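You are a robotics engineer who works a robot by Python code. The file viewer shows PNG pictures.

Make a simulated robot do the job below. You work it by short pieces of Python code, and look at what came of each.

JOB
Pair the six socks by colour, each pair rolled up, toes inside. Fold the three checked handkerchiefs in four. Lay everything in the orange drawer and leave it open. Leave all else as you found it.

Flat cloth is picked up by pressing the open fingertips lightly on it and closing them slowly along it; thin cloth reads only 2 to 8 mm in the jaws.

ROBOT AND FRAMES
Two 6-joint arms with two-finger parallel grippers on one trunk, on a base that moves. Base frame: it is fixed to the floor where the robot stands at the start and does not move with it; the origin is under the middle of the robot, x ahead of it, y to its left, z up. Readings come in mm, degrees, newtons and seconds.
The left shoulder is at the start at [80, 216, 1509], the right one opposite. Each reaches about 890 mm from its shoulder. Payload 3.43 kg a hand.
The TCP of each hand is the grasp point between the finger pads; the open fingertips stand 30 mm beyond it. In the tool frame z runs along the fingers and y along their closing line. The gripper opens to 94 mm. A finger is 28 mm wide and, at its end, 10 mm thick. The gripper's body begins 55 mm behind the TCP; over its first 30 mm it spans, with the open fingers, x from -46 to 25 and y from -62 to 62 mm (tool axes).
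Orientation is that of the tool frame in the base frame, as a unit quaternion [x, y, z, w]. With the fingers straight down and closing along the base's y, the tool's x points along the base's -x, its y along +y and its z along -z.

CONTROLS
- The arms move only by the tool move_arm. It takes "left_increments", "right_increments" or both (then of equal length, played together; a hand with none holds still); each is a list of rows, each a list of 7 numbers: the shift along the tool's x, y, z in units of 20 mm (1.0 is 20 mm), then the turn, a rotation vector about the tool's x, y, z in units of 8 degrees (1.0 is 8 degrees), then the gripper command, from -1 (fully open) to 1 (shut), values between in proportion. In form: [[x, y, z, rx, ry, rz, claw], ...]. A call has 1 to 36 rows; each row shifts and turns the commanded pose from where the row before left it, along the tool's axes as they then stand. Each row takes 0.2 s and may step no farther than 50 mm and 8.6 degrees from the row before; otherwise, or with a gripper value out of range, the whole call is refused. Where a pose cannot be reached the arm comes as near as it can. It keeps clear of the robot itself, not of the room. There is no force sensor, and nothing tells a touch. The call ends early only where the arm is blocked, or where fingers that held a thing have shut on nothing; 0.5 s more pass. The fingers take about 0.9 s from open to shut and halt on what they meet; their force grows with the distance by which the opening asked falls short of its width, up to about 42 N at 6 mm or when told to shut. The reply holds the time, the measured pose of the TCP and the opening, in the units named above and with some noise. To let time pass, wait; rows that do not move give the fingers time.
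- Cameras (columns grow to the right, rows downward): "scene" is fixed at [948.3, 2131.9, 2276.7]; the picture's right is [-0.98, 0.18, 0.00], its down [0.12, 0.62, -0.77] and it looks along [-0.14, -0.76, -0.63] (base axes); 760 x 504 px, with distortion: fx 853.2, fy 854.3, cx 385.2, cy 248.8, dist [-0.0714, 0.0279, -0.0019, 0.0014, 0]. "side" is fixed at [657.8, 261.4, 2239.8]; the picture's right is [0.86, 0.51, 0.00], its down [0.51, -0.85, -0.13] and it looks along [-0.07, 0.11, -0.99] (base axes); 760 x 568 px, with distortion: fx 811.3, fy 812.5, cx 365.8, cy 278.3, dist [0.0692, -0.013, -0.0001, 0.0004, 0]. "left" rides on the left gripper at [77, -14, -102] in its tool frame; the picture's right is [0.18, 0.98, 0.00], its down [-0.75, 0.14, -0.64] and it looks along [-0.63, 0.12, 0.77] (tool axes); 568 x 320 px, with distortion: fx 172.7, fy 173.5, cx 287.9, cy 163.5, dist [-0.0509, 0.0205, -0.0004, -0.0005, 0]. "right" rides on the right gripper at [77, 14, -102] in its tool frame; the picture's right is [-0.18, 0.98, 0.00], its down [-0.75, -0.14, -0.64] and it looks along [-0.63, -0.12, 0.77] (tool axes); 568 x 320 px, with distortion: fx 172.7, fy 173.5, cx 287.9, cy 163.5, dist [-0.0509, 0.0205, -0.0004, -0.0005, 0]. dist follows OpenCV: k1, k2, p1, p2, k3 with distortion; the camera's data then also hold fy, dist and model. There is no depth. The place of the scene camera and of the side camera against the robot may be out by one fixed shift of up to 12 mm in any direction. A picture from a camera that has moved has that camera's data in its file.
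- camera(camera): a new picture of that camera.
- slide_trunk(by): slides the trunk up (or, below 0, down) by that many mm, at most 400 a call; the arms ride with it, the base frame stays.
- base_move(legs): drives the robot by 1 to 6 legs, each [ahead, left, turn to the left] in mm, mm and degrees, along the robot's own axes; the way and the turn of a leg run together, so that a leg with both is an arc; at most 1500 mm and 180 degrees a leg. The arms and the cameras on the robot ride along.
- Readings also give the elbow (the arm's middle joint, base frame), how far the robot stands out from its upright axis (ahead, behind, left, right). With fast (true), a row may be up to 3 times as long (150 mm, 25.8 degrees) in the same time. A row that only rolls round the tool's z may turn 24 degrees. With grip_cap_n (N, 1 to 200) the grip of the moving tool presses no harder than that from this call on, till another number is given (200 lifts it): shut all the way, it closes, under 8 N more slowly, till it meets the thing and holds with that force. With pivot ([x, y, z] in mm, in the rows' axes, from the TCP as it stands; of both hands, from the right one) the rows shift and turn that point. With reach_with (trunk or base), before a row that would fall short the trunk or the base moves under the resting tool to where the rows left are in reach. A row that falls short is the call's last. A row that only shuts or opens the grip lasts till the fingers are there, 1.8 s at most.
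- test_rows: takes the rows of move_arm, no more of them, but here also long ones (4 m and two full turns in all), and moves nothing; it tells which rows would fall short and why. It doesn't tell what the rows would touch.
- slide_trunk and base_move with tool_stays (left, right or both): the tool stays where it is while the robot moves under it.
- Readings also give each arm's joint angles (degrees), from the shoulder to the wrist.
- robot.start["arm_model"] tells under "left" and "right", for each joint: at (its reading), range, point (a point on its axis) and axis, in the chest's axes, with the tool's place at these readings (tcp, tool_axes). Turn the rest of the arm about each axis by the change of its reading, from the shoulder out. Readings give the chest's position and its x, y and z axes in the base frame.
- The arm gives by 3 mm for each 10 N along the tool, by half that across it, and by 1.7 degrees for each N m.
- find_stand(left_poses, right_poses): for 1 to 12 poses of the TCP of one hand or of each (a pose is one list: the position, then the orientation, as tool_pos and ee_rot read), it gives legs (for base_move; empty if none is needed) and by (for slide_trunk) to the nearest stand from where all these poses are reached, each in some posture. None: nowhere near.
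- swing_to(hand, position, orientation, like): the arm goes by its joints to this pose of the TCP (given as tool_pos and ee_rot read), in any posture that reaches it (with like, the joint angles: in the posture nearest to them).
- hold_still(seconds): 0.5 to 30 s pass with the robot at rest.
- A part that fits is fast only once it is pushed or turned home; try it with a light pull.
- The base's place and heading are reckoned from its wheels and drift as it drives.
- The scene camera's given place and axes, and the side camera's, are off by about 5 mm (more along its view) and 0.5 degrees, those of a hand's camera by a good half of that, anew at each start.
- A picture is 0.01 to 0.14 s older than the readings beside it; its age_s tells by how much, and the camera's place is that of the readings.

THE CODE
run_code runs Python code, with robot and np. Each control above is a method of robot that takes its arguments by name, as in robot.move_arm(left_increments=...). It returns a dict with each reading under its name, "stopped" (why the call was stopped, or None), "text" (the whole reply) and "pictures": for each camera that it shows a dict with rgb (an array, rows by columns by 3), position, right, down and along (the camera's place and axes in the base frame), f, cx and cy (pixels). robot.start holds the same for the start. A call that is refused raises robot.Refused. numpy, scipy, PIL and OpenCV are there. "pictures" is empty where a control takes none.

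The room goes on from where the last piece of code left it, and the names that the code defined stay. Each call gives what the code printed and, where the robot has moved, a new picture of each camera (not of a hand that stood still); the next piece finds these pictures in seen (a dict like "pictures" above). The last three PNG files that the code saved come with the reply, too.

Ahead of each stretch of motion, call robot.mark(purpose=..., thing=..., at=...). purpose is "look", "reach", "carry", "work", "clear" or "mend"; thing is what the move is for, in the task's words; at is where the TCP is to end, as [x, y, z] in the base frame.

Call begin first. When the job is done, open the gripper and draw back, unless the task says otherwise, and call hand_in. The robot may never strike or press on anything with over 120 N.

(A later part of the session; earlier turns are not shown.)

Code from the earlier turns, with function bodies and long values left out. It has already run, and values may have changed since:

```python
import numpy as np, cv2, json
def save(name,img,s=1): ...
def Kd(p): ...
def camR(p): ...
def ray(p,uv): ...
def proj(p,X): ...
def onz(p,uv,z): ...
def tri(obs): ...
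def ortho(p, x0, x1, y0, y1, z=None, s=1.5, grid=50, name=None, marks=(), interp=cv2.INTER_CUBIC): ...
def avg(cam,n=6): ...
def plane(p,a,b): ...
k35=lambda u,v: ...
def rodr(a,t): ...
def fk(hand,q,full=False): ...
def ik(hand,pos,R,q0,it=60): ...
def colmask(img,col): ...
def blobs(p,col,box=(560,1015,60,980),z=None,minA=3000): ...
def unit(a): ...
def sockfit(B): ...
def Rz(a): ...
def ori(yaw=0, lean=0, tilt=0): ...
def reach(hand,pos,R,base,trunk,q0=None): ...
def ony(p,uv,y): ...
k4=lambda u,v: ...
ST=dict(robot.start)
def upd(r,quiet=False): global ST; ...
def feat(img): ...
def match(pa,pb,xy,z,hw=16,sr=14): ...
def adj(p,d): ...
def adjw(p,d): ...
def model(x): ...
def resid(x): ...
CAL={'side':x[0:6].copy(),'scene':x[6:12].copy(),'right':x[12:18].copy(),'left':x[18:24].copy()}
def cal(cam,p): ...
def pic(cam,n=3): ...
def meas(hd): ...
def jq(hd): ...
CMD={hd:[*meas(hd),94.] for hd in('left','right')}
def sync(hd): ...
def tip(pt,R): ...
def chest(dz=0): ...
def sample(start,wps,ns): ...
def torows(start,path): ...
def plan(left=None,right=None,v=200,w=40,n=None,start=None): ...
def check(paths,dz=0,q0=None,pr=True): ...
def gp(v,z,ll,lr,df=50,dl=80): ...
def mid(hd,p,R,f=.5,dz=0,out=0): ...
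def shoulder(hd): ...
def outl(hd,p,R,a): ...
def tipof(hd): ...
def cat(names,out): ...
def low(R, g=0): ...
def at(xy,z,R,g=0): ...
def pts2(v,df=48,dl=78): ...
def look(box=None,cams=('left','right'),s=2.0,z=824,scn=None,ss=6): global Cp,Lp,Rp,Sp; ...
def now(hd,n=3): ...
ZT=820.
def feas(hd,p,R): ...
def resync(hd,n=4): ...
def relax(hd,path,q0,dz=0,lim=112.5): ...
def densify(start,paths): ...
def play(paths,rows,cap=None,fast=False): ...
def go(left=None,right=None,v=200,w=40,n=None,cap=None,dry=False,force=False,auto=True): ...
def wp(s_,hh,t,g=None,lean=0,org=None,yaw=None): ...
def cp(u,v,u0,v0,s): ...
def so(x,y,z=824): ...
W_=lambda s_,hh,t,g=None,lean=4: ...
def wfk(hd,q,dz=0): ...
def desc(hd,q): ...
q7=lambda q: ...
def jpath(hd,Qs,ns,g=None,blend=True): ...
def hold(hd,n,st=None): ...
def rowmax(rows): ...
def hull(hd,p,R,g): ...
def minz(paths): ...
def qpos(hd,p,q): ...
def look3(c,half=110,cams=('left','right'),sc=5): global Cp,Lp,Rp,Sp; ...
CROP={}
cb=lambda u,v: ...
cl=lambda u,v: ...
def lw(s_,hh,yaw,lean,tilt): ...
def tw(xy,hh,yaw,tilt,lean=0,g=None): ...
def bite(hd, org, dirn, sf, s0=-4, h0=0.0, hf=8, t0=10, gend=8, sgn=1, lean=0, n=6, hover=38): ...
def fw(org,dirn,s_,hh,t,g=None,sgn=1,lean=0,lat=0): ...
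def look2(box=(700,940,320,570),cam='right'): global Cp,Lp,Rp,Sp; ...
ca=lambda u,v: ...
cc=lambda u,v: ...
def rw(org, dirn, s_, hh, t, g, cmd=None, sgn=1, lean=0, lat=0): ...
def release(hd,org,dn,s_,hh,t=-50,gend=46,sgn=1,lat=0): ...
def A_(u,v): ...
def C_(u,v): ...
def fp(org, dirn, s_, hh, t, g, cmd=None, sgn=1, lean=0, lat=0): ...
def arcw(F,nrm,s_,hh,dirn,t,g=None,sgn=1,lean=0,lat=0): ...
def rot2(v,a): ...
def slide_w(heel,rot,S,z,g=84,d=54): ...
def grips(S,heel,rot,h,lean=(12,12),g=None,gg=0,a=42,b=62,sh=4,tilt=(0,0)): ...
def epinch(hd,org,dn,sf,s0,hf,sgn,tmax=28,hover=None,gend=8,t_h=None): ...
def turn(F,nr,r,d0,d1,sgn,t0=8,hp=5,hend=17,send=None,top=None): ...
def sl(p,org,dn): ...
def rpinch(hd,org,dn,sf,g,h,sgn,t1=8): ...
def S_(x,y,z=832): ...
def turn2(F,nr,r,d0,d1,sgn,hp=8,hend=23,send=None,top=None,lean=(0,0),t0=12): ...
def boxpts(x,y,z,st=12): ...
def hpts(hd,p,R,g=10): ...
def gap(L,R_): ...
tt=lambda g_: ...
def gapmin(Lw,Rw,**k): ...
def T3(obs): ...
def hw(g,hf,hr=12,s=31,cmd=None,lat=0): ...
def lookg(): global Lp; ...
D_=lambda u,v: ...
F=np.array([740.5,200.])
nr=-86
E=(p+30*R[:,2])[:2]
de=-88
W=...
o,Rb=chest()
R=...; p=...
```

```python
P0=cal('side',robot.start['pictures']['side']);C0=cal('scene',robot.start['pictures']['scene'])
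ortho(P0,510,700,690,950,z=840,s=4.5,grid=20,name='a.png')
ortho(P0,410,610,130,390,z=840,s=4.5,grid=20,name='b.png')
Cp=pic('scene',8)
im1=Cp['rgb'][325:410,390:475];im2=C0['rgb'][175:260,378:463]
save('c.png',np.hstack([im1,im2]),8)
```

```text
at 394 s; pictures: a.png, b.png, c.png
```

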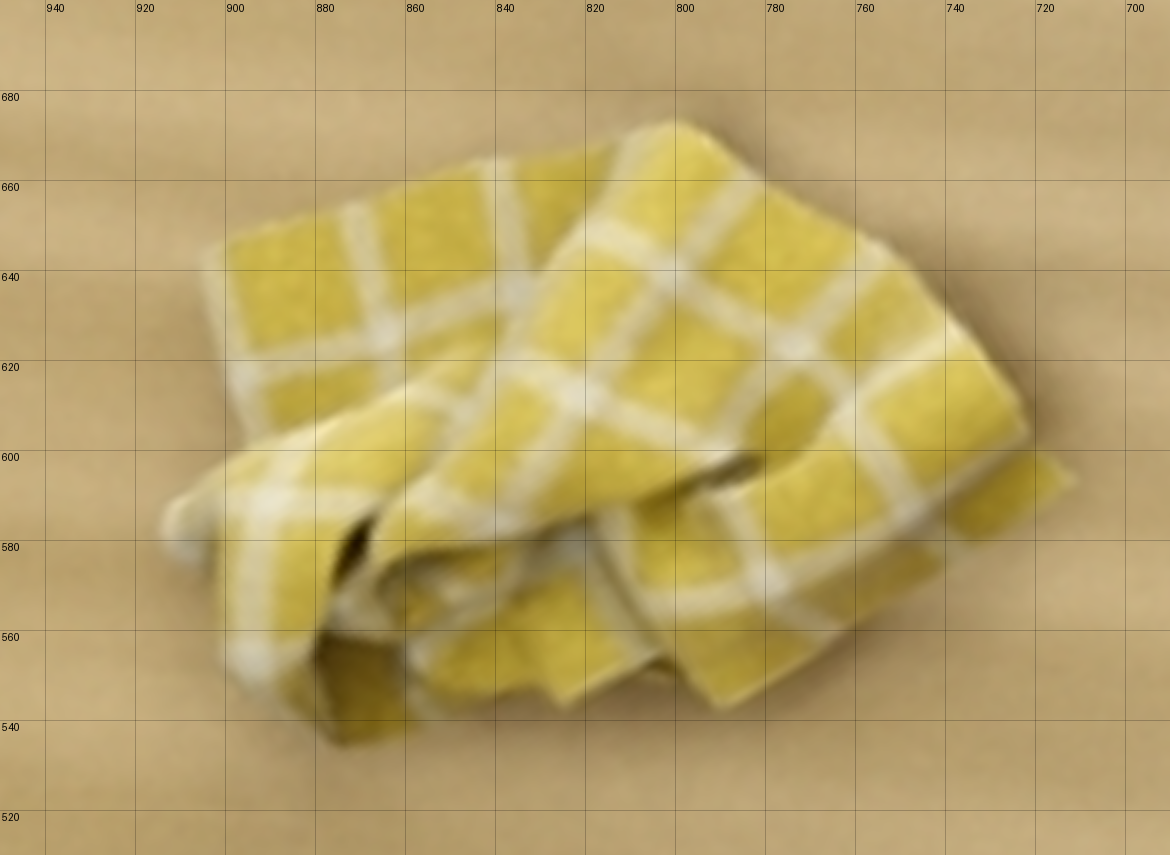

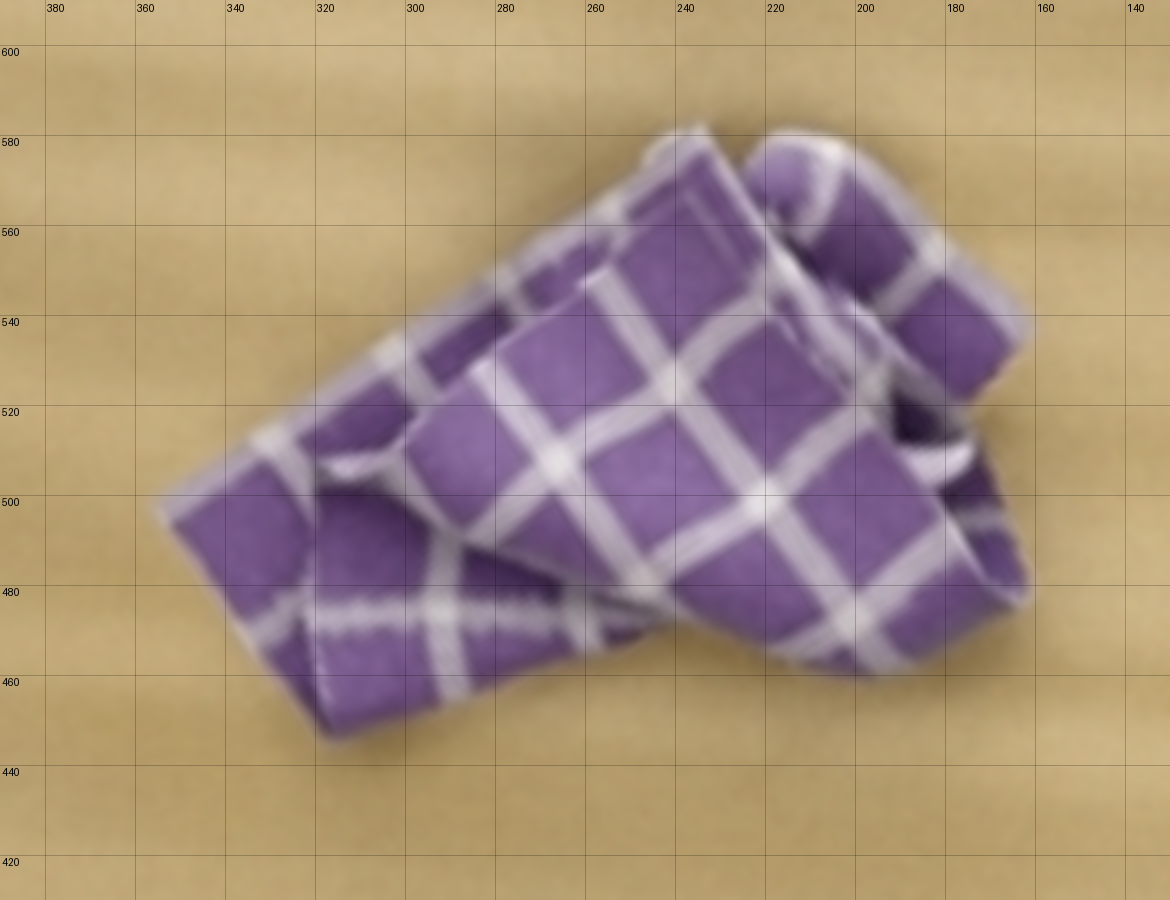

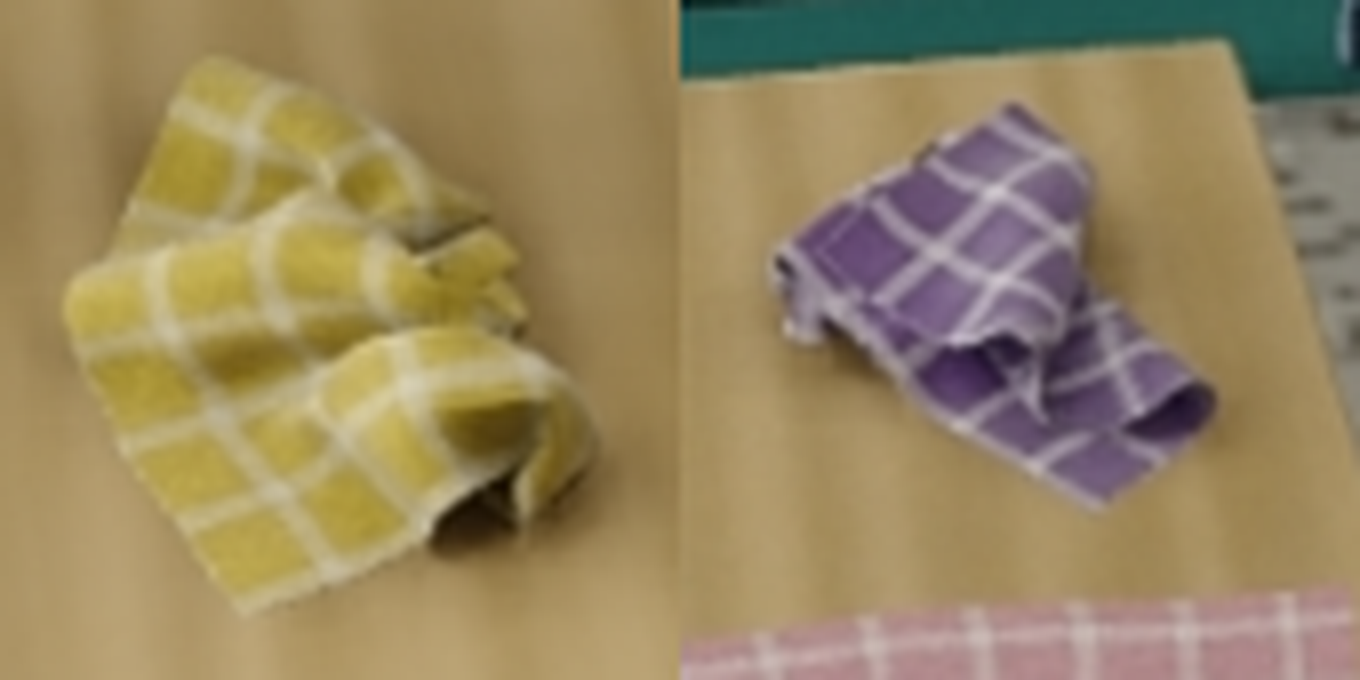

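```python
print(ST['trunk travel left (down, up)'],ST['stands out'],ST['robot x, y, heading'])
Sp=pic('side',8);ortho(Sp,390,720,370,700,z=821,s=3.2,grid=20,name='b.png')
Lp=pic('left',4);save('a.png',Lp['rgb'][0:130,0:300],4)
print(CAL)
```

```text
[-664.0, 176.0] [570.0, 380.0, 360.0, 490.0] [182.2, 577.2, -1.3]
{'side': array([-1.2, -8.2,  8.1, -0.1, -0.1,  0.5]), 'scene': array([ -4.4, -11.4,   2.7,   0.1,  -0.2,  -0.1]), 'right': array([ 0.8, -0.1, -1.8,  0.1, -0.1, -0.3]), 'left': array([-0.5, -0. ,  4. , -0. ,  0.1,  0.2])}
at 394 s; pictures: b.png, a.png
```

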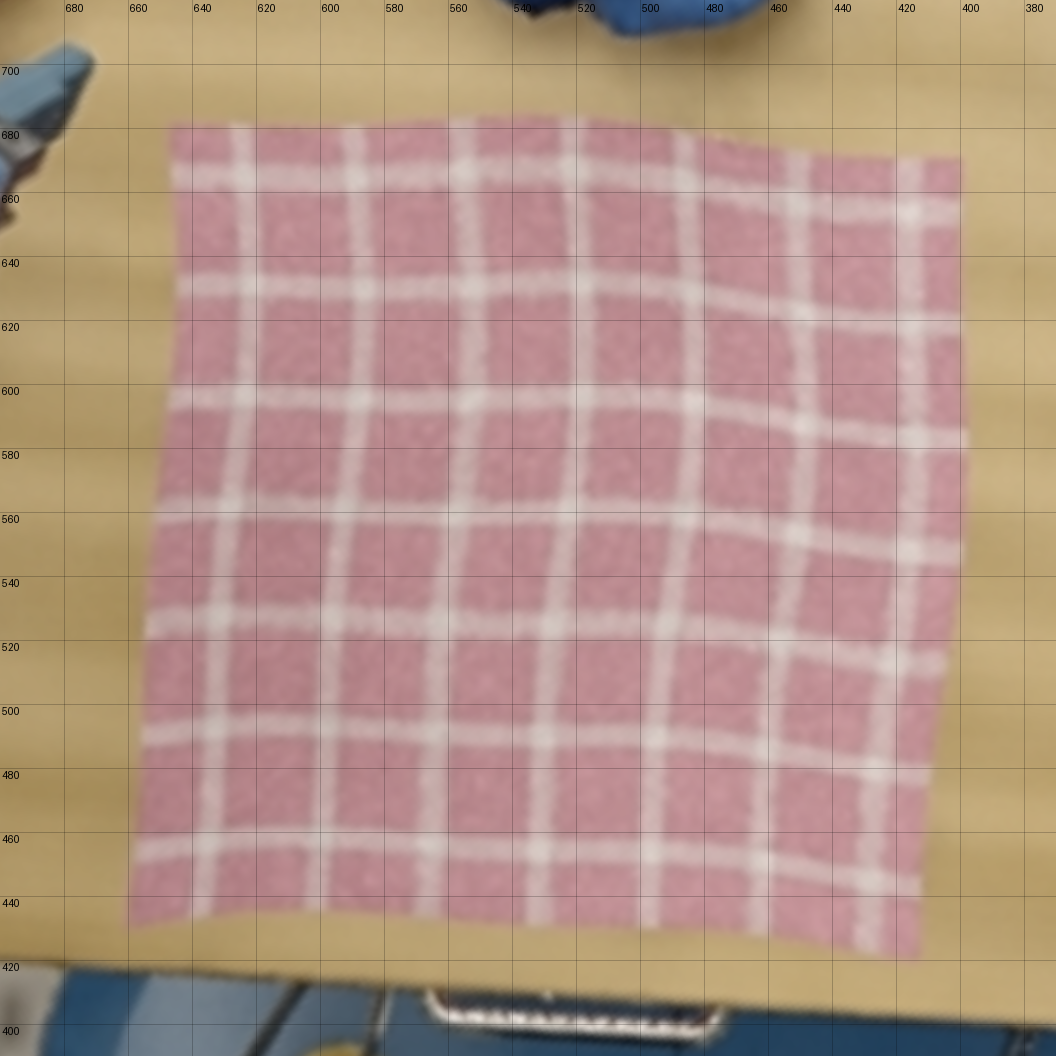

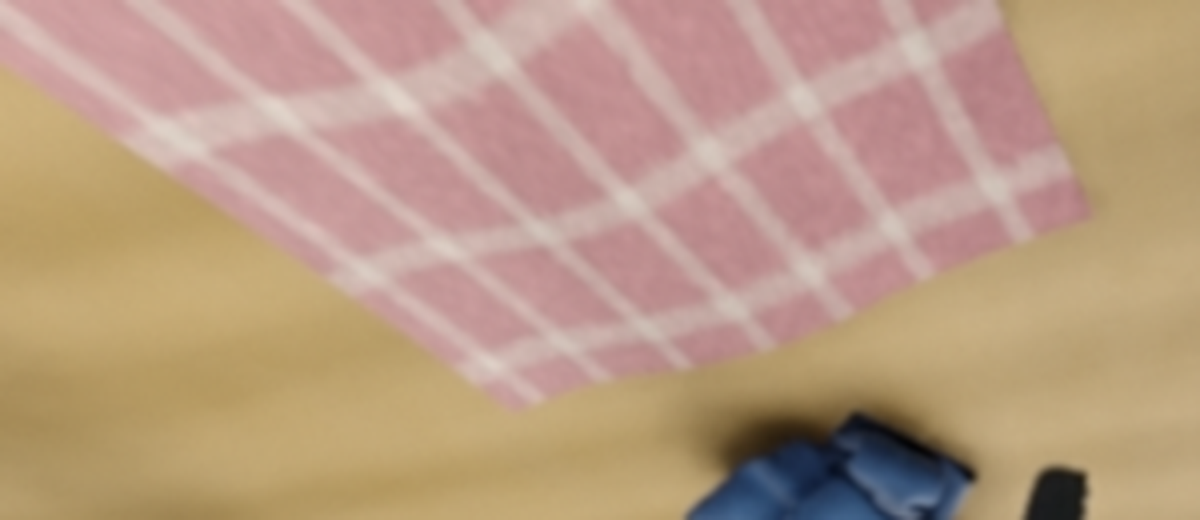

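```python
print(onz(Lp,np.array([1090,215])/4-.5,821),onz(Lp,np.array([515,412])/4-.5,821))
def vch(x,y,hd_,z):return np.array([x,y,z]),Rz(hd_)
print(chest())
def fe(hd,pose,ch):
    global o,Rb
    o,Rb=ch;r=feas(hd,pose[0],pose[1]);o,Rb=chest();return r
def P(xy,h,t,sgn,d=177,lean=0):return fw(xy,d,0,h,t,None,sgn,lean)
tests=[('pink grip',(660,631),(650,417),0,0),('pink mid',(560,636),(550,422),75,-22),('pink end',(465,640),(456,428),10,-45),
('yel grip',(630,900),(590,730),0,0),('yel hang',(500,915),(490,700),270,-40),('yel lay',(610,910),(600,695),110,-25),('yel end',(480,915),(470,700),10,-45),
('pur grip',(490,340),(535,175),0,0),('pur hang',(480,490),(470,275),270,-40),('pur lay',(590,485),(580,270),110,-25),('pur end',(455,490),(445,275),10,-45)]
for bx,z in((45,1433),(45,1473),(0,1400)):
    ch=vch(bx,552,-3.3,z);print(bx,z)
    for nm,l,r_,h,t in tests:print('  ',nm,fe('left',P(l,h,t,-1),ch),fe('right',P(r_,h,t,1),ch))
```

```text
[681.7 643.5 821. ] [671.5 396.7 821. ]
(array([ 182.5,  576.8, 1333.1]), array([[ 1.,  0.,  0.],
       [-0.,  1.,  0.],
       [-0., -0.,  1.]]))
45 1433
   pink grip ([-11, 35, 44, 0, -78, -79], np.float64(0.1), 1156) ([-12, 36, 41, 0, -77, -78], np.float64(0.1), 1162)
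   pink mid ([-17, 0, 104, -6, -83, -73], np.float64(0.0), 1071) ([-18, 1, 103, -7, -83, -72], np.float64(0.0), 1072)
   pink end ([-32, -23, 104, -32, -45, -42], np.float64(0.3), 1086) ([-34, -22, 103, -33, -46, -41], np.float64(0.2), 1083)
   yel grip ([19, 28, 56, 0, -83, -109], np.float64(0.0), 1129) ([-43, 58, 2, 0, -59, -47], np.float64(44.8), 1271)
   yel hang ([40, -3, 139, 25, -102, -117], np.float64(0.1), 1069) ([-62, 21, 106, -36, -103, -44], np.float64(0.0), 1108)
   yel lay ([26, 9, 99, 10, -85, -114], np.float64(0.0), 1080) ([-47, 30, 67, -18, -80, -43], np.float64(0.0), 1140)
   yel end ([46, -17, 99, 38, -54, -151], np.float64(0.0), 1076) ([-66, 13, 67, -45, -66, -10], np.float64(0.0), 1088)
   pur grip ([-47, 38, 37, 0, -75, -43], np.float64(0.1), 1171) ([17, 16, 74, 0, -90, -107], np.float64(0.0), 1094)
   pur hang ([-51, 6, 128, -31, -104, -55], np.float64(0.0), 1076) ([10, -12, 147, 7, -96, -97], np.float64(0.0), 1071)
   pur lay ([-34, 15, 90, -14, -85, -57], np.float64(0.0), 1093) ([5, 4, 105, 2, -84, -95], np.float64(0.0), 1074)
   pur end ([-57, -7, 90, -42, -62, -20], np.float64(0.0), 1069) ([13, -27, 106, 16, -36, -112], np.float64(0.0), 1093)
45 1473
   pink grip ([-11, 43, 21, 0, -63, -79], np.float64(0.3), 1231) ([-12, 46, 14, 0, -60, -78], np.float64(3.3), 1247)
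   pink mid ([-17, 0, 97, -6, -76, -73], np.float64(0.0), 1111) ([-18, 1, 96, -7, -76, -71], np.float64(0.0), 1111)
   pink end ([-32, -21, 95, -36, -39, -36], np.float64(0.0), 1122) ([-34, -20, 94, -37, -40, -35], np.float64(0.0), 1120)
   yel grip ([19, 31, 42, 0, -73, -109], np.float64(0.0), 1182) ([-43, 41, 32, 0, -69, -47], np.float64(58.2), 1222)
   yel hang ([40, -7, 134, 25, -94, -121], np.float64(0.2), 1109) ([-62, 18, 103, -35, -97, -40], np.float64(0.0), 1140)
   yel lay ([26, 8, 93, 11, -78, -115], np.float64(0.0), 1119) ([-47, 31, 59, -19, -73, -41], np.float64(0.2), 1181)
   yel end ([46, -15, 90, 42, -49, -156], np.float64(0.1), 1114) ([-66, 16, 55, -48, -60, -3], np.float64(0.1), 1135)
   pur grip ([-47, 53, 2, 0, -52, -43], np.float64(8.5), 1285) ([17, 17, 65, 0, -82, -107], np.float64(0.0), 1138)
   pur hang ([-51, 2, 124, -30, -97, -51], np.float64(0.0), 1112) ([10, -16, 142, 7, -86, -98], np.float64(0.0), 1115)
   pur lay ([-34, 15, 84, -14, -78, -55], np.float64(0.0), 1132) ([5, 3, 99, 2, -77, -96], np.float64(0.0), 1113)
   pur end ([-57, -5, 81, -45, -57, -14], np.float64(0.0), 1109) ([13, -25, 97, 19, -29, -116], np.float64(0.0), 1128)
0 1400
   pink grip ([-10, 46, 28, 0, -74, -80], np.float64(0.0), 1176) ([-12, 50, 20, 0, -70, -79], np.float64(0.2), 1196)
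   pink mid ([-14, 8, 101, -5, -87, -76], np.float64(0.0), 1046) ([-17, 9, 99, -6, -87, -74], np.float64(0.0), 1048)
   pink end ([-26, -18, 106, -24, -49, -55], np.float64(0.0), 1045) ([-28, -17, 105, -26, -50, -52], np.float64(0.0), 1043)
   yel grip ([18, 36, 47, 0, -83, -107], np.float64(0.0), 1130) ([-41, 47, 32, 0, -73, -50], np.float64(48.6), 1178)
   yel hang ([35, 6, 135, 23, -106, -112], np.float64(0.0), 1044) ([-57, 27, 103, -34, -103, -49], np.float64(0.0), 1094)
   yel lay ([23, 16, 95, 10, -88, -111], np.float64(0.0), 1062) ([-44, 37, 61, -17, -80, -46], np.float64(0.0), 1135)
   yel end ([39, -13, 102, 32, -56, -139], np.float64(0.1), 1038) ([-61, 15, 70, -42, -66, -18], np.float64(0.0), 1061)
   pur grip ([-43, 45, 31, 0, -76, -46], np.float64(0.0), 1170) ([15, 23, 69, 0, -92, -106], np.float64(0.3), 1081)
   pur hang ([-45, 13, 126, -28, -106, -61], np.float64(0.0), 1056) ([8, 0, 143, 5, -103, -95], np.float64(0.1), 1038)
   pur lay ([-31, 22, 86, -13, -87, -60], np.float64(0.0), 1078) ([5, 12, 101, 2, -88, -94], np.float64(0.0), 1053)
   pur end ([-50, -4, 93, -38, -63, -30], np.float64(0.1), 1036) ([10, -21, 108, 10, -43, -105], np.float64(0.0), 1049)
at 394 s; pictures: none, as the robot has not moved
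```

```python
robot.mark(purpose='reach',thing='pink handkerchief',at=[660,631,850])
r=robot.base_move(legs=[[-136,-28,-2]],tool_stays='both');upd(r);print(r['stopped'],ST['robot x, y, heading'])
r=robot.slide_trunk(by=100,tool_stays='both');upd(r);print(r['stopped'],ST['chest position'])
resync('left');resync('right');o,Rb=chest()
Sp=pic('side',6);Cp=pic('scene',4);Lp=pic('left',4);Rp=pic('right',4)
save('a.png',np.vstack([Lp['rgb'][0:200,0:450],Rp['rgb'][0:200,118:568]]),3)
print(CMD['left'][0],CMD['right'][0])
```

```text
t 396.9 stopped: None
  left [693.0, 665.3, 965.5] open 31.3 q [-4.7, 28.9, 0.0, 91.0, 6.1, -102.3, -19.9]
  right [712.6, 139.3, 946.4] open 35.2 q [17.7, 42.7, 0.0, 63.6, 8.9, -94.9, -20.7]
None [47.8, 550.3, -3.1]
t 398.9 stopped: None
  left [693.0, 665.4, 964.1] open 31.3 q [-4.7, 24.5, 0.0, 79.6, 6.0, -86.6, -21.6]
  right [712.6, 139.4, 945.5] open 35.2 q [17.7, 42.3, 0.0, 46.5, 9.1, -77.5, -23.5]
None [47.2, 553.2, 1431.7]
[692.7 664.6 963.7] [712.8 140.6 944.7]
at 399 s; pictures: scene, side, a.png
```

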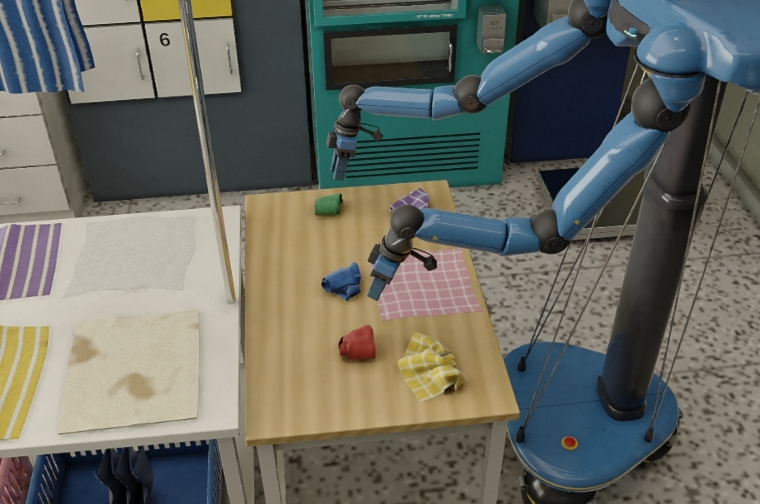

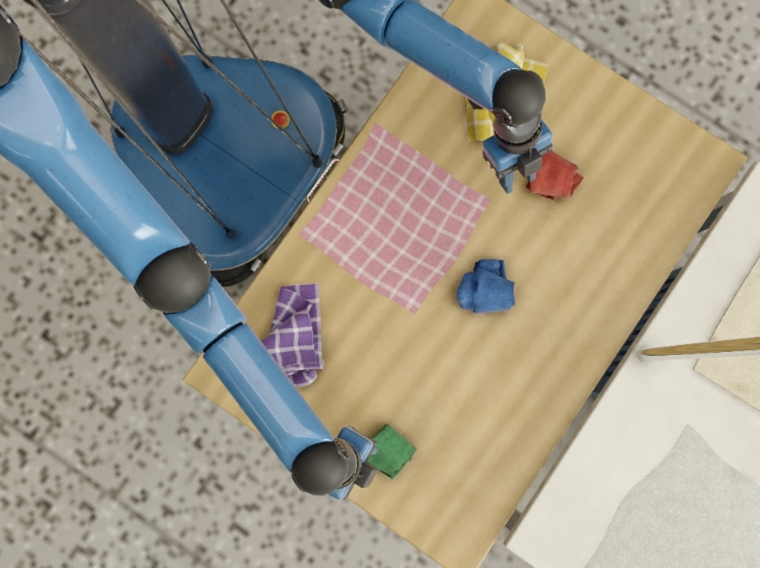

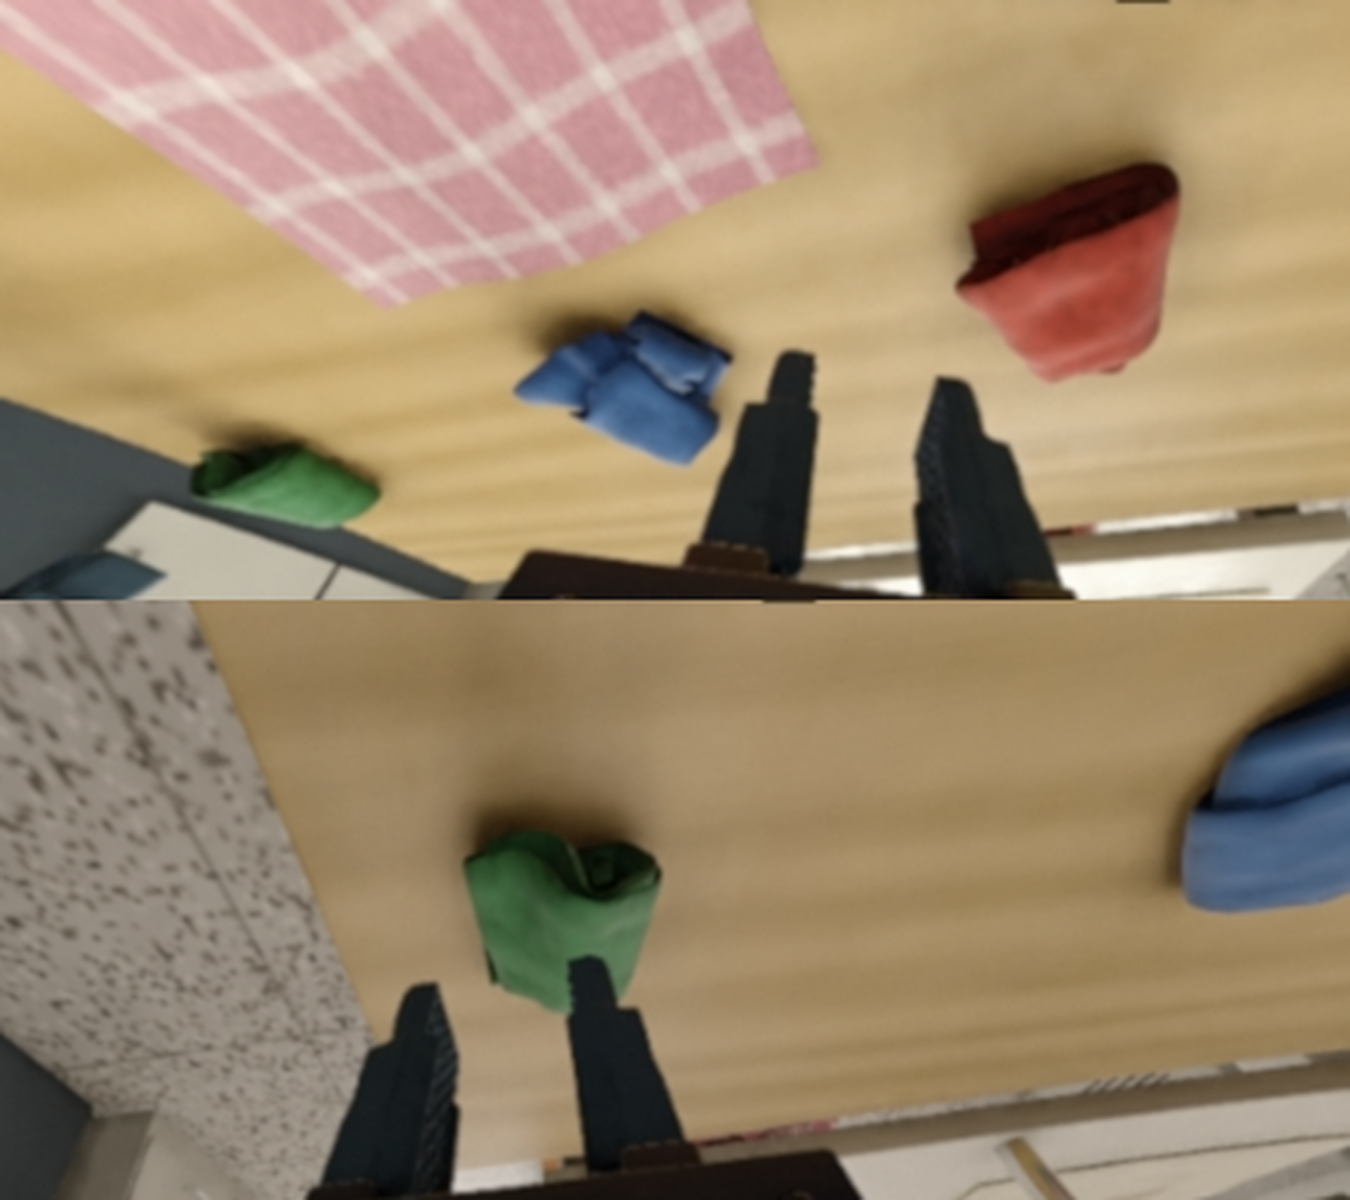

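```python
FL=np.array([681.3,645.5]);FR=np.array([671.2,398.3]);NL=np.array([430,658.5]);NR=np.array([420,411.])
dL=179.;dR=179.
def hand2(fun,a,b,*args,dl=None,dr=None,**k):
    return fun(a,dl,*args,sgn=-1,**k),fun(b,dr,*args,sgn=1,**k)
gL=FL+17*unit(dL+90);gR=FR+17*unit(dR-90)
print(gL,gR)
hv=(rw(gL,dL,5,30,0,32,sgn=-1),rw(gR,dR,5,30,0,32,sgn=1))
Rm=ori(45,6);midR=(tip([685,290,ZT+75],Rm),Rm,33)
Rl=ori(-62,6);midL=(tip([680,645,ZT+75],Rl),Rl,32)
robot.mark(purpose='reach',thing='pink handkerchief',at=hv[0][0].round().tolist())
go(left=[midL,hv[0]],right=[midR,hv[1]],v=[220,180],w=42)
def lookh(box,z=821,s=None,crop=(20,200,150,430),sc=3.6):
    global Lp,Rp,Sp,Cp
    Lp=pic('left',4);Rp=pic('right',4);Sp=pic('side',4);Cp=pic('scene',4)
    a,b,c,d=crop
    save('a.png',np.vstack([Lp['rgb'][a:b,c:d],Rp['rgb'][a:b,c:d]]),sc);CROP['a']=(c,a,sc);CROP['h']=(b-a)*sc
    ortho(Sp,*box,z=z,s=s or 1000/max(box[1]-box[0],box[3]-box[2]),grid=20,name='b.png')
    cs=np.array([[x,y,zz] for x in box[:2] for y in box[2:] for zz in(820,880)]);uv=proj(Cp,cs)
    u0,v0=np.maximum(uv.min(0),0).astype(int);u1,v1=uv.max(0).astype(int);cr=Cp['rgb'][v0:v1,u0:u1];s_=1100/max(cr.shape[:2]);save('c.png',cr,s_);CROP['c']=(u0,v0,s_)
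AR=lambda u,v:A_(u,v-CROP['h'])
lookh((390,720,370,700))
```

```text
[681.  628.5] [671.5 415.3]
left rows 12 err 0.2@8 qmin [-11.  26.  54.   0. -91. -76.] qmax [ -5.  32.  77.   6. -86. -27.] dq 5.0 elbowz 1122
right rows 12 err 0.2@11 qmin [-12.  32.  46.   0. -88. -80.] qmax [ 17.  43.  58.   9. -79. -30.] dq 6.0 elbowz 1145
  left t 401.8 [660.8 629.5 881.4] dev [0.8 0.6 1.4] rot 0.3 open 31.3 q [-11.  32.  54.   0. -86. -77.] chest z 1431.6
  right t 401.8 [650.1 414.8 881.3] dev [-0.4 -0.9  1.3] rot 0.3 open 32.2 q [-12.  33.  53.  -0. -86. -80.] chest z 1431.6
at 402 s; pictures: scene, right, left, side, a.png, b.png, c.png
```

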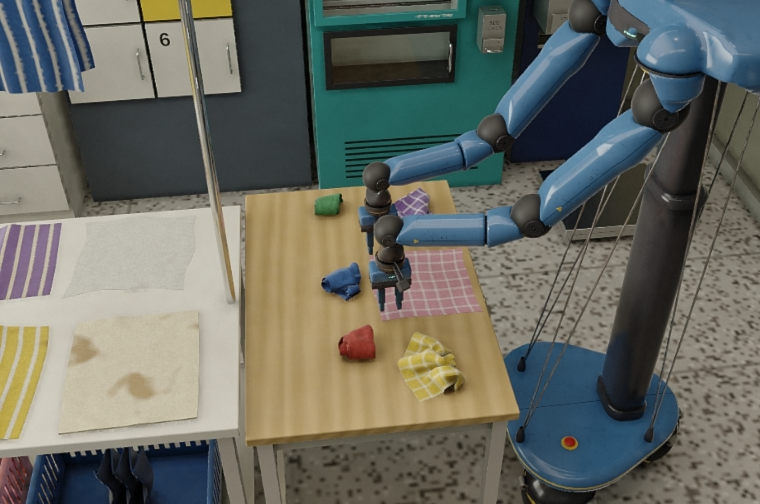

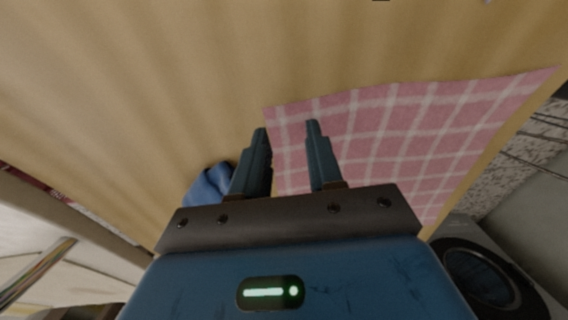

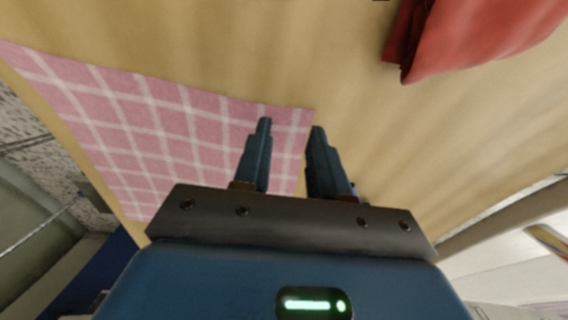

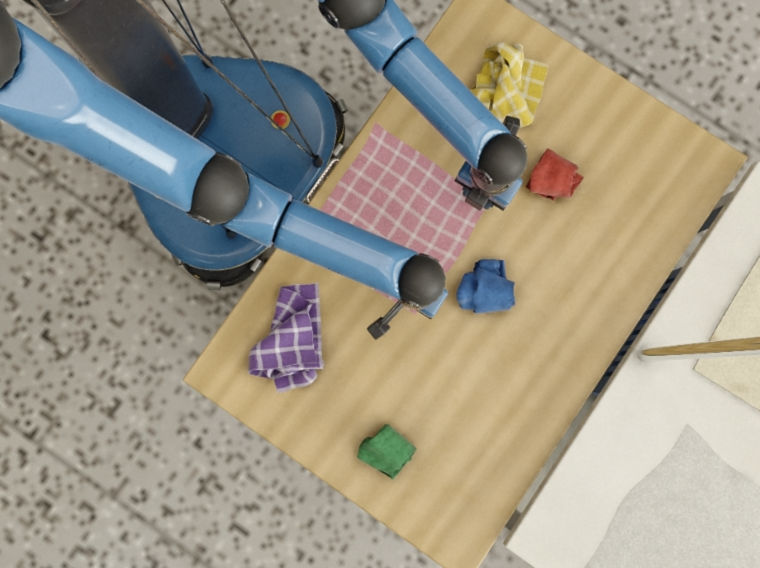

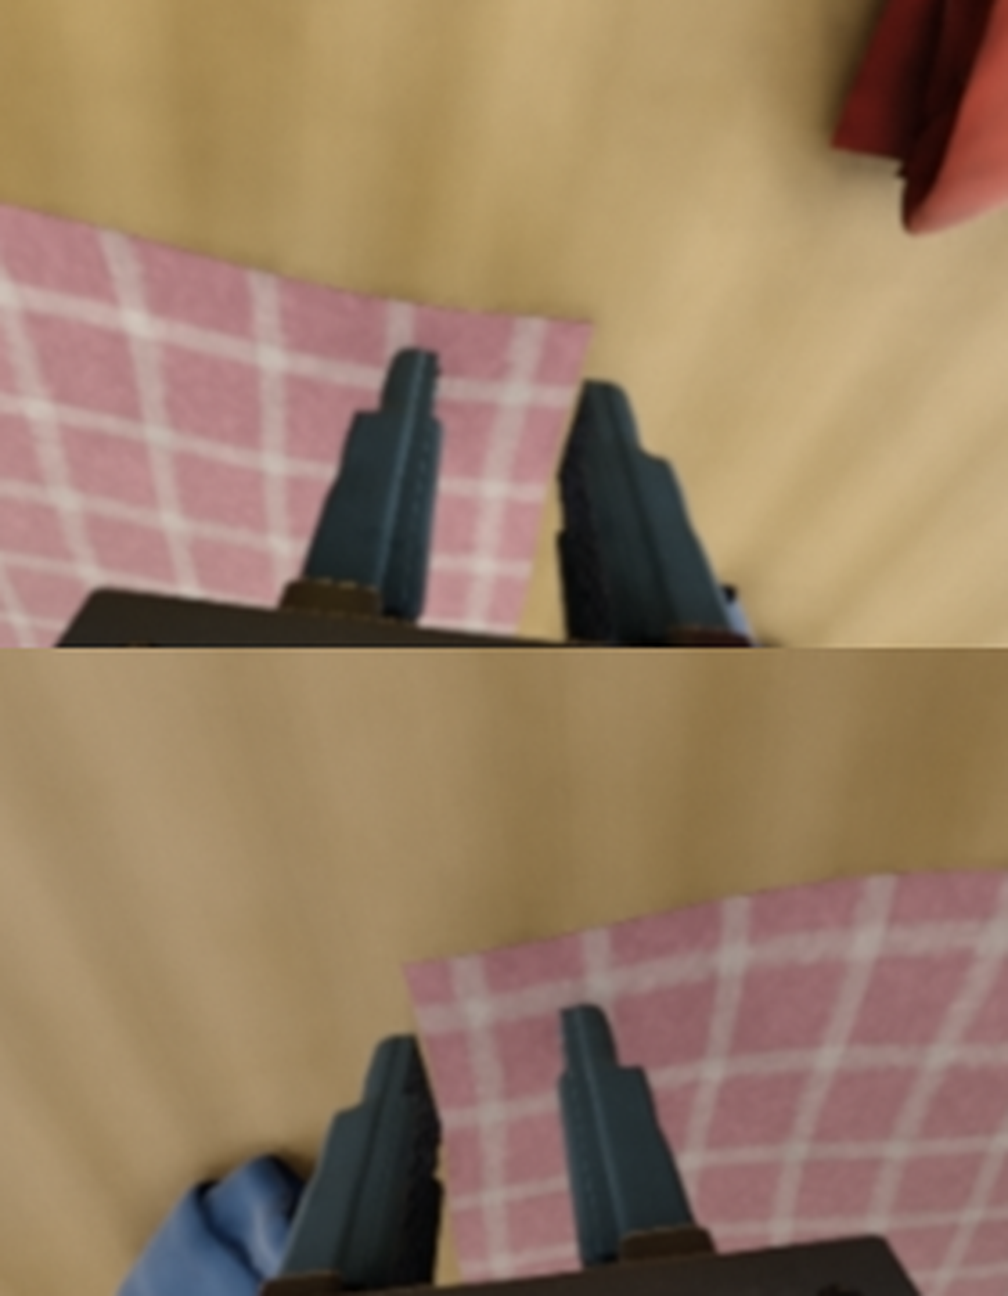

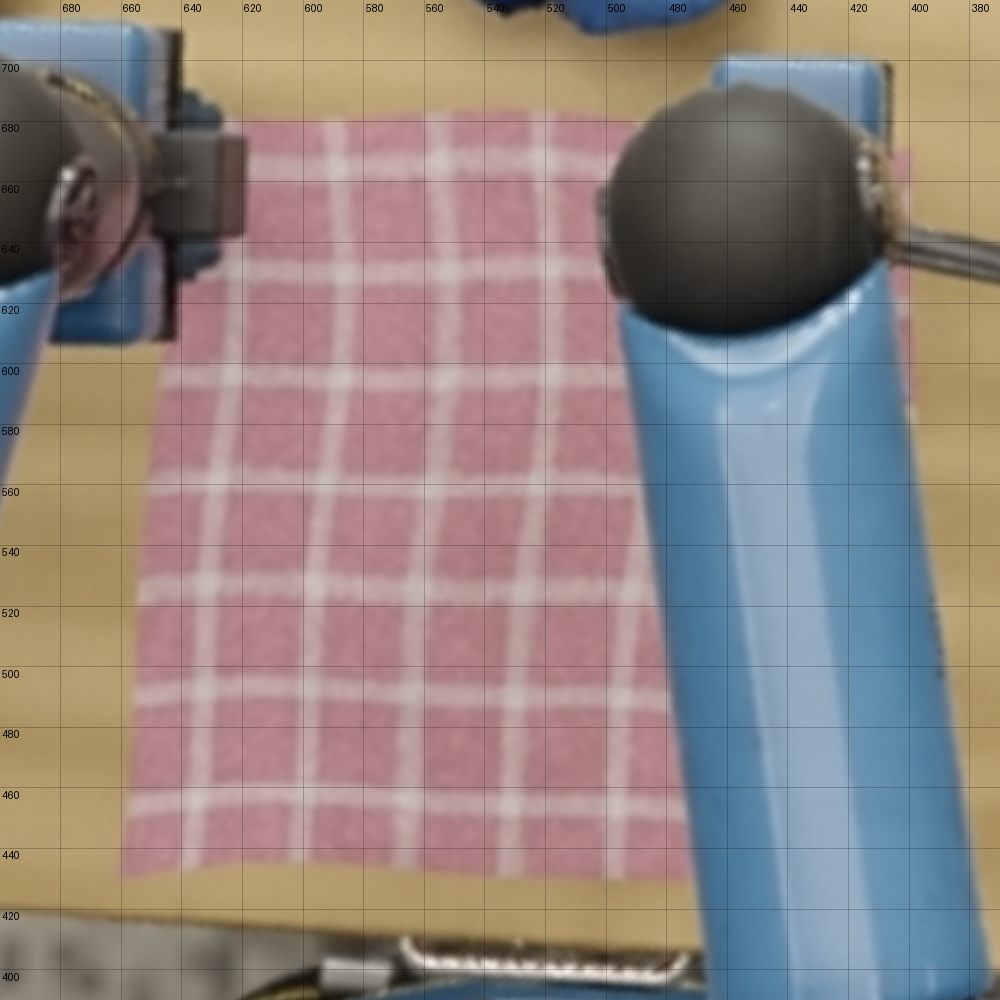

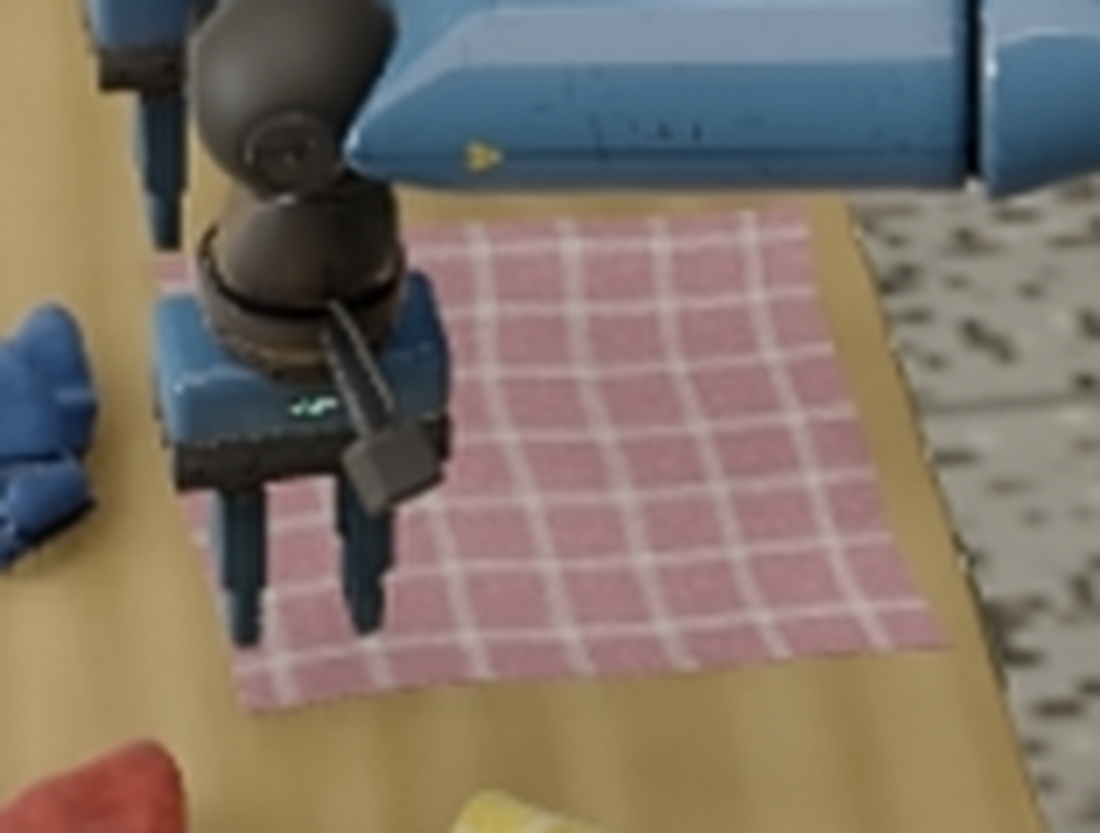

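```python
for z in (820.5,821.5):
    print(z,'FL',onz(Lp,A_(593,324),z),onz(Lp,A_(572,400),z),'FR',onz(Rp,AR(404,963),z),onz(Rp,AR(418,1025),z))
print('NR',onz(Rp,np.array([557,67.]),821))
def foldw(g,d,s0,s1,sgn,top=.8,hend=11,tend=-45,h0=2,t0=4,lat1=0,d1=None):
    # front pad edge from s0 to s1 on a low arc
    r=(s1-s0)/2;d1=d if d1 is None else d1;W=[]
    for f,hh,t in((.07,.28,t0-4),(.26,.80,-12),(.5,1,-24),(.76,.72,-36),(.93,.28,tend+1),(1,0,tend)):
        xy=np.array(g)+unit(d)*(s0+2*r*f)+unit(d+90)*lat1*f
        W.append(fp(xy,d+(d1-d)*f,0,(h0 if f<.5 else hend)*(1-hh)+hh*top*r,t,2,0,sgn))
    return W
def testrows(left=None,right=None,start=None,**k):
    paths,rows=plan(left,right,**k)
    for hd in paths:paths[hd],a=relax(hd,paths[hd],jq(hd))
    paths,rows=densify(CMD,paths)
    r=robot.test_rows(**{hd+'_increments':x[:36].round(5).tolist() for hd,x in rows.items()});print(len(next(iter(rows.values()))),r['text'][:900])
Lw=foldw(gL,dL,37,214,-1,lat1=-8.5);Rw=foldw(gR,dR,37,214,1,lat1=-8.3)
print([(w[0]+30*w[1][:,2]).round() for w in Lw]);print([(w[0]+30*w[1][:,2]).round() for w in Rw])
testrows(Lw,Rw,v=170)
```

```text
820.5 FL [684.1 642.6 820.5] [684.  619.4 820.5] FR [672.4 396.2 820.5] [673.7 414.7 820.5]
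821.5 FL [683.9 643.  821.5] [683.8 619.9 821.5] FR [672.1 395.9 821.5] [673.4 414.2 821.5]
NR [422.4 412.  821. ]
[array([633., 630., 841.]), array([599., 632., 877.]), array([557., 635., 891.]), array([510., 638., 875.]), array([480., 640., 848.]), array([468., 641., 832.])]
[array([623., 417., 841.]), array([590., 419., 877.]), array([547., 422., 891.]), array([501., 425., 875.]), array([471., 427., 848.]), array([458., 427., 832.])]
10 every row is in reach
at 402 s; pictures: scene, side
```

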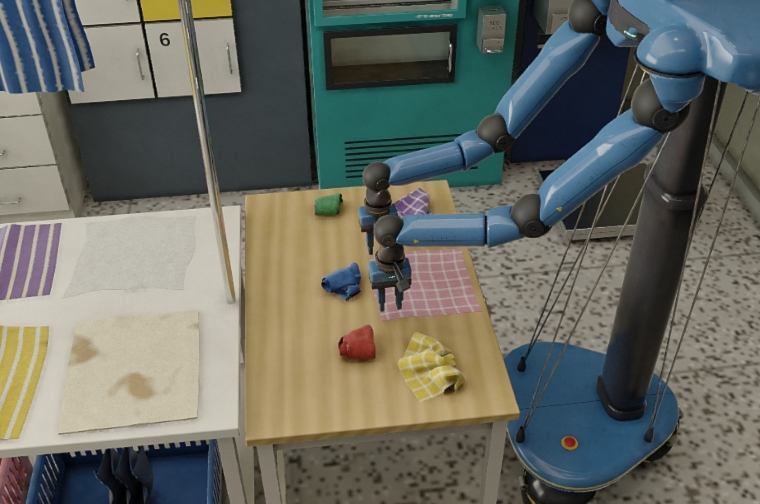

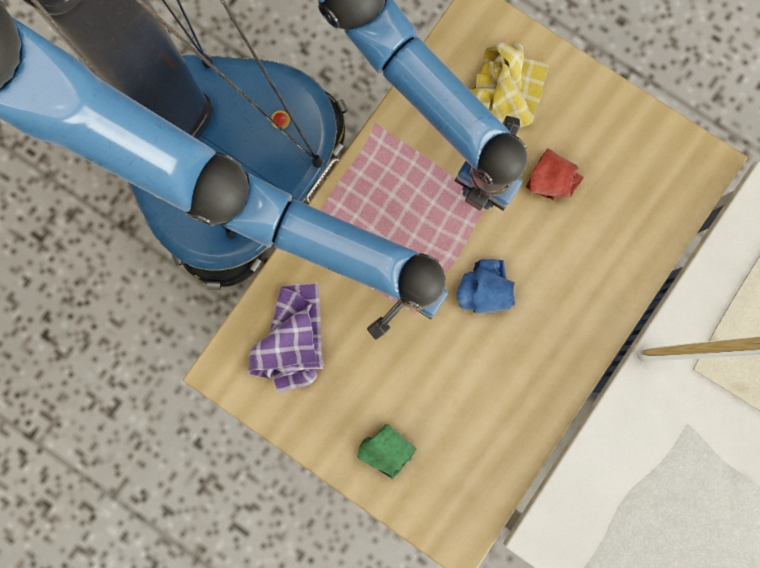

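```python
print(onz(Cp,C_(247,714),821),onz(Cp,C_(955,645),821),onz(Cp,C_(803,205),821))
CAL['side']=CAL['side']+np.array([2,-4.5,0,0,0,0])
gL=np.array([684,626.]);gR=np.array([673.4,413.])
robot.mark(purpose='reach',thing='pink handkerchief',at=[663,626,849])
go(left=[rw(gL,dL,5,8,0,32,sgn=-1),rw(gL,dL,5,-1.6,0,32,sgn=-1)],right=[rw(gR,dR,5,8,0,32,sgn=1),rw(gR,dR,5,-1.4,0,32,sgn=1)],n=[1,1])
def rp2(g,d,sf,g0,h,sgn,t1=3):
    return [fp(g,d,sf,h,0,g0*.68,sgn=sgn),fp(g,d,sf,h,t1*.3,g0*.38,g0*.36,sgn=sgn),fp(g,d,sf,h+.2,t1*.6,3,0,sgn=sgn),fp(g,d,sf,h+1,t1,2,0,sgn=sgn)]
go(left=rp2(gL,dL,37,32,-1.6,-1),right=rp2(gR,dR,37,32,-1.4,1),n=[1,1,1,1])
lookh((390,720,370,700))
```

```text
[680.5 646.9 821. ] [428.7 659.7 821. ] [419.9 412.3 821. ]
left rows 2 err 0.0@0 qmin [-12.  34.  42.   0. -80. -76.] qmax [-12.  35.  46.   0. -78. -76.] dq 3.0 elbowz 1154
right rows 2 err 0.0@0 qmin [-12.  35.  42.  -0. -80. -81.] qmax [-12.  36.  45.  -0. -77. -81.] dq 3.0 elbowz 1155
  left t 402.7 [663.9 627.3 851.9] dev [0.9 0.9 3.5] rot 0.4 open 31.2 q [-11.  35.  43.   0. -78. -76.] chest z 1431.7
  right t 402.7 [652.  412.8 851.6] dev [-0.4 -0.6  3. ] rot 0.3 open 32.1 q [-12.  35.  43.  -0. -78. -81.] chest z 1431.7
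left rows 4 err 0.1@3 qmin [-12.  34.  43.   0. -81. -76.] qmax [-12.  35.  45.   1. -78. -76.] dq 2.0 elbowz 1151
right rows 4 err 0.1@3 qmin [-12.  34.  43.   0. -81. -81.] qmax [-12.  35.  45.   1. -78. -80.] dq 2.0 elbowz 1153
  left t 403.9 [651.6 626.9 851.9] dev [2.  0.3 2.6] rot 0.4 open 1.3 q [-12.  34.  45.   1. -82. -76.] chest z 1431.6
  right t 403.9 [638.9 412.5 851.8] dev [-0.1 -1.1  2.3] rot 0.1 open 0.0 q [-12.  34.  44.   1. -82. -81.] chest z 1431.6
at 404 s; pictures: scene, right, left, side, a.png, b.png, c.png
```

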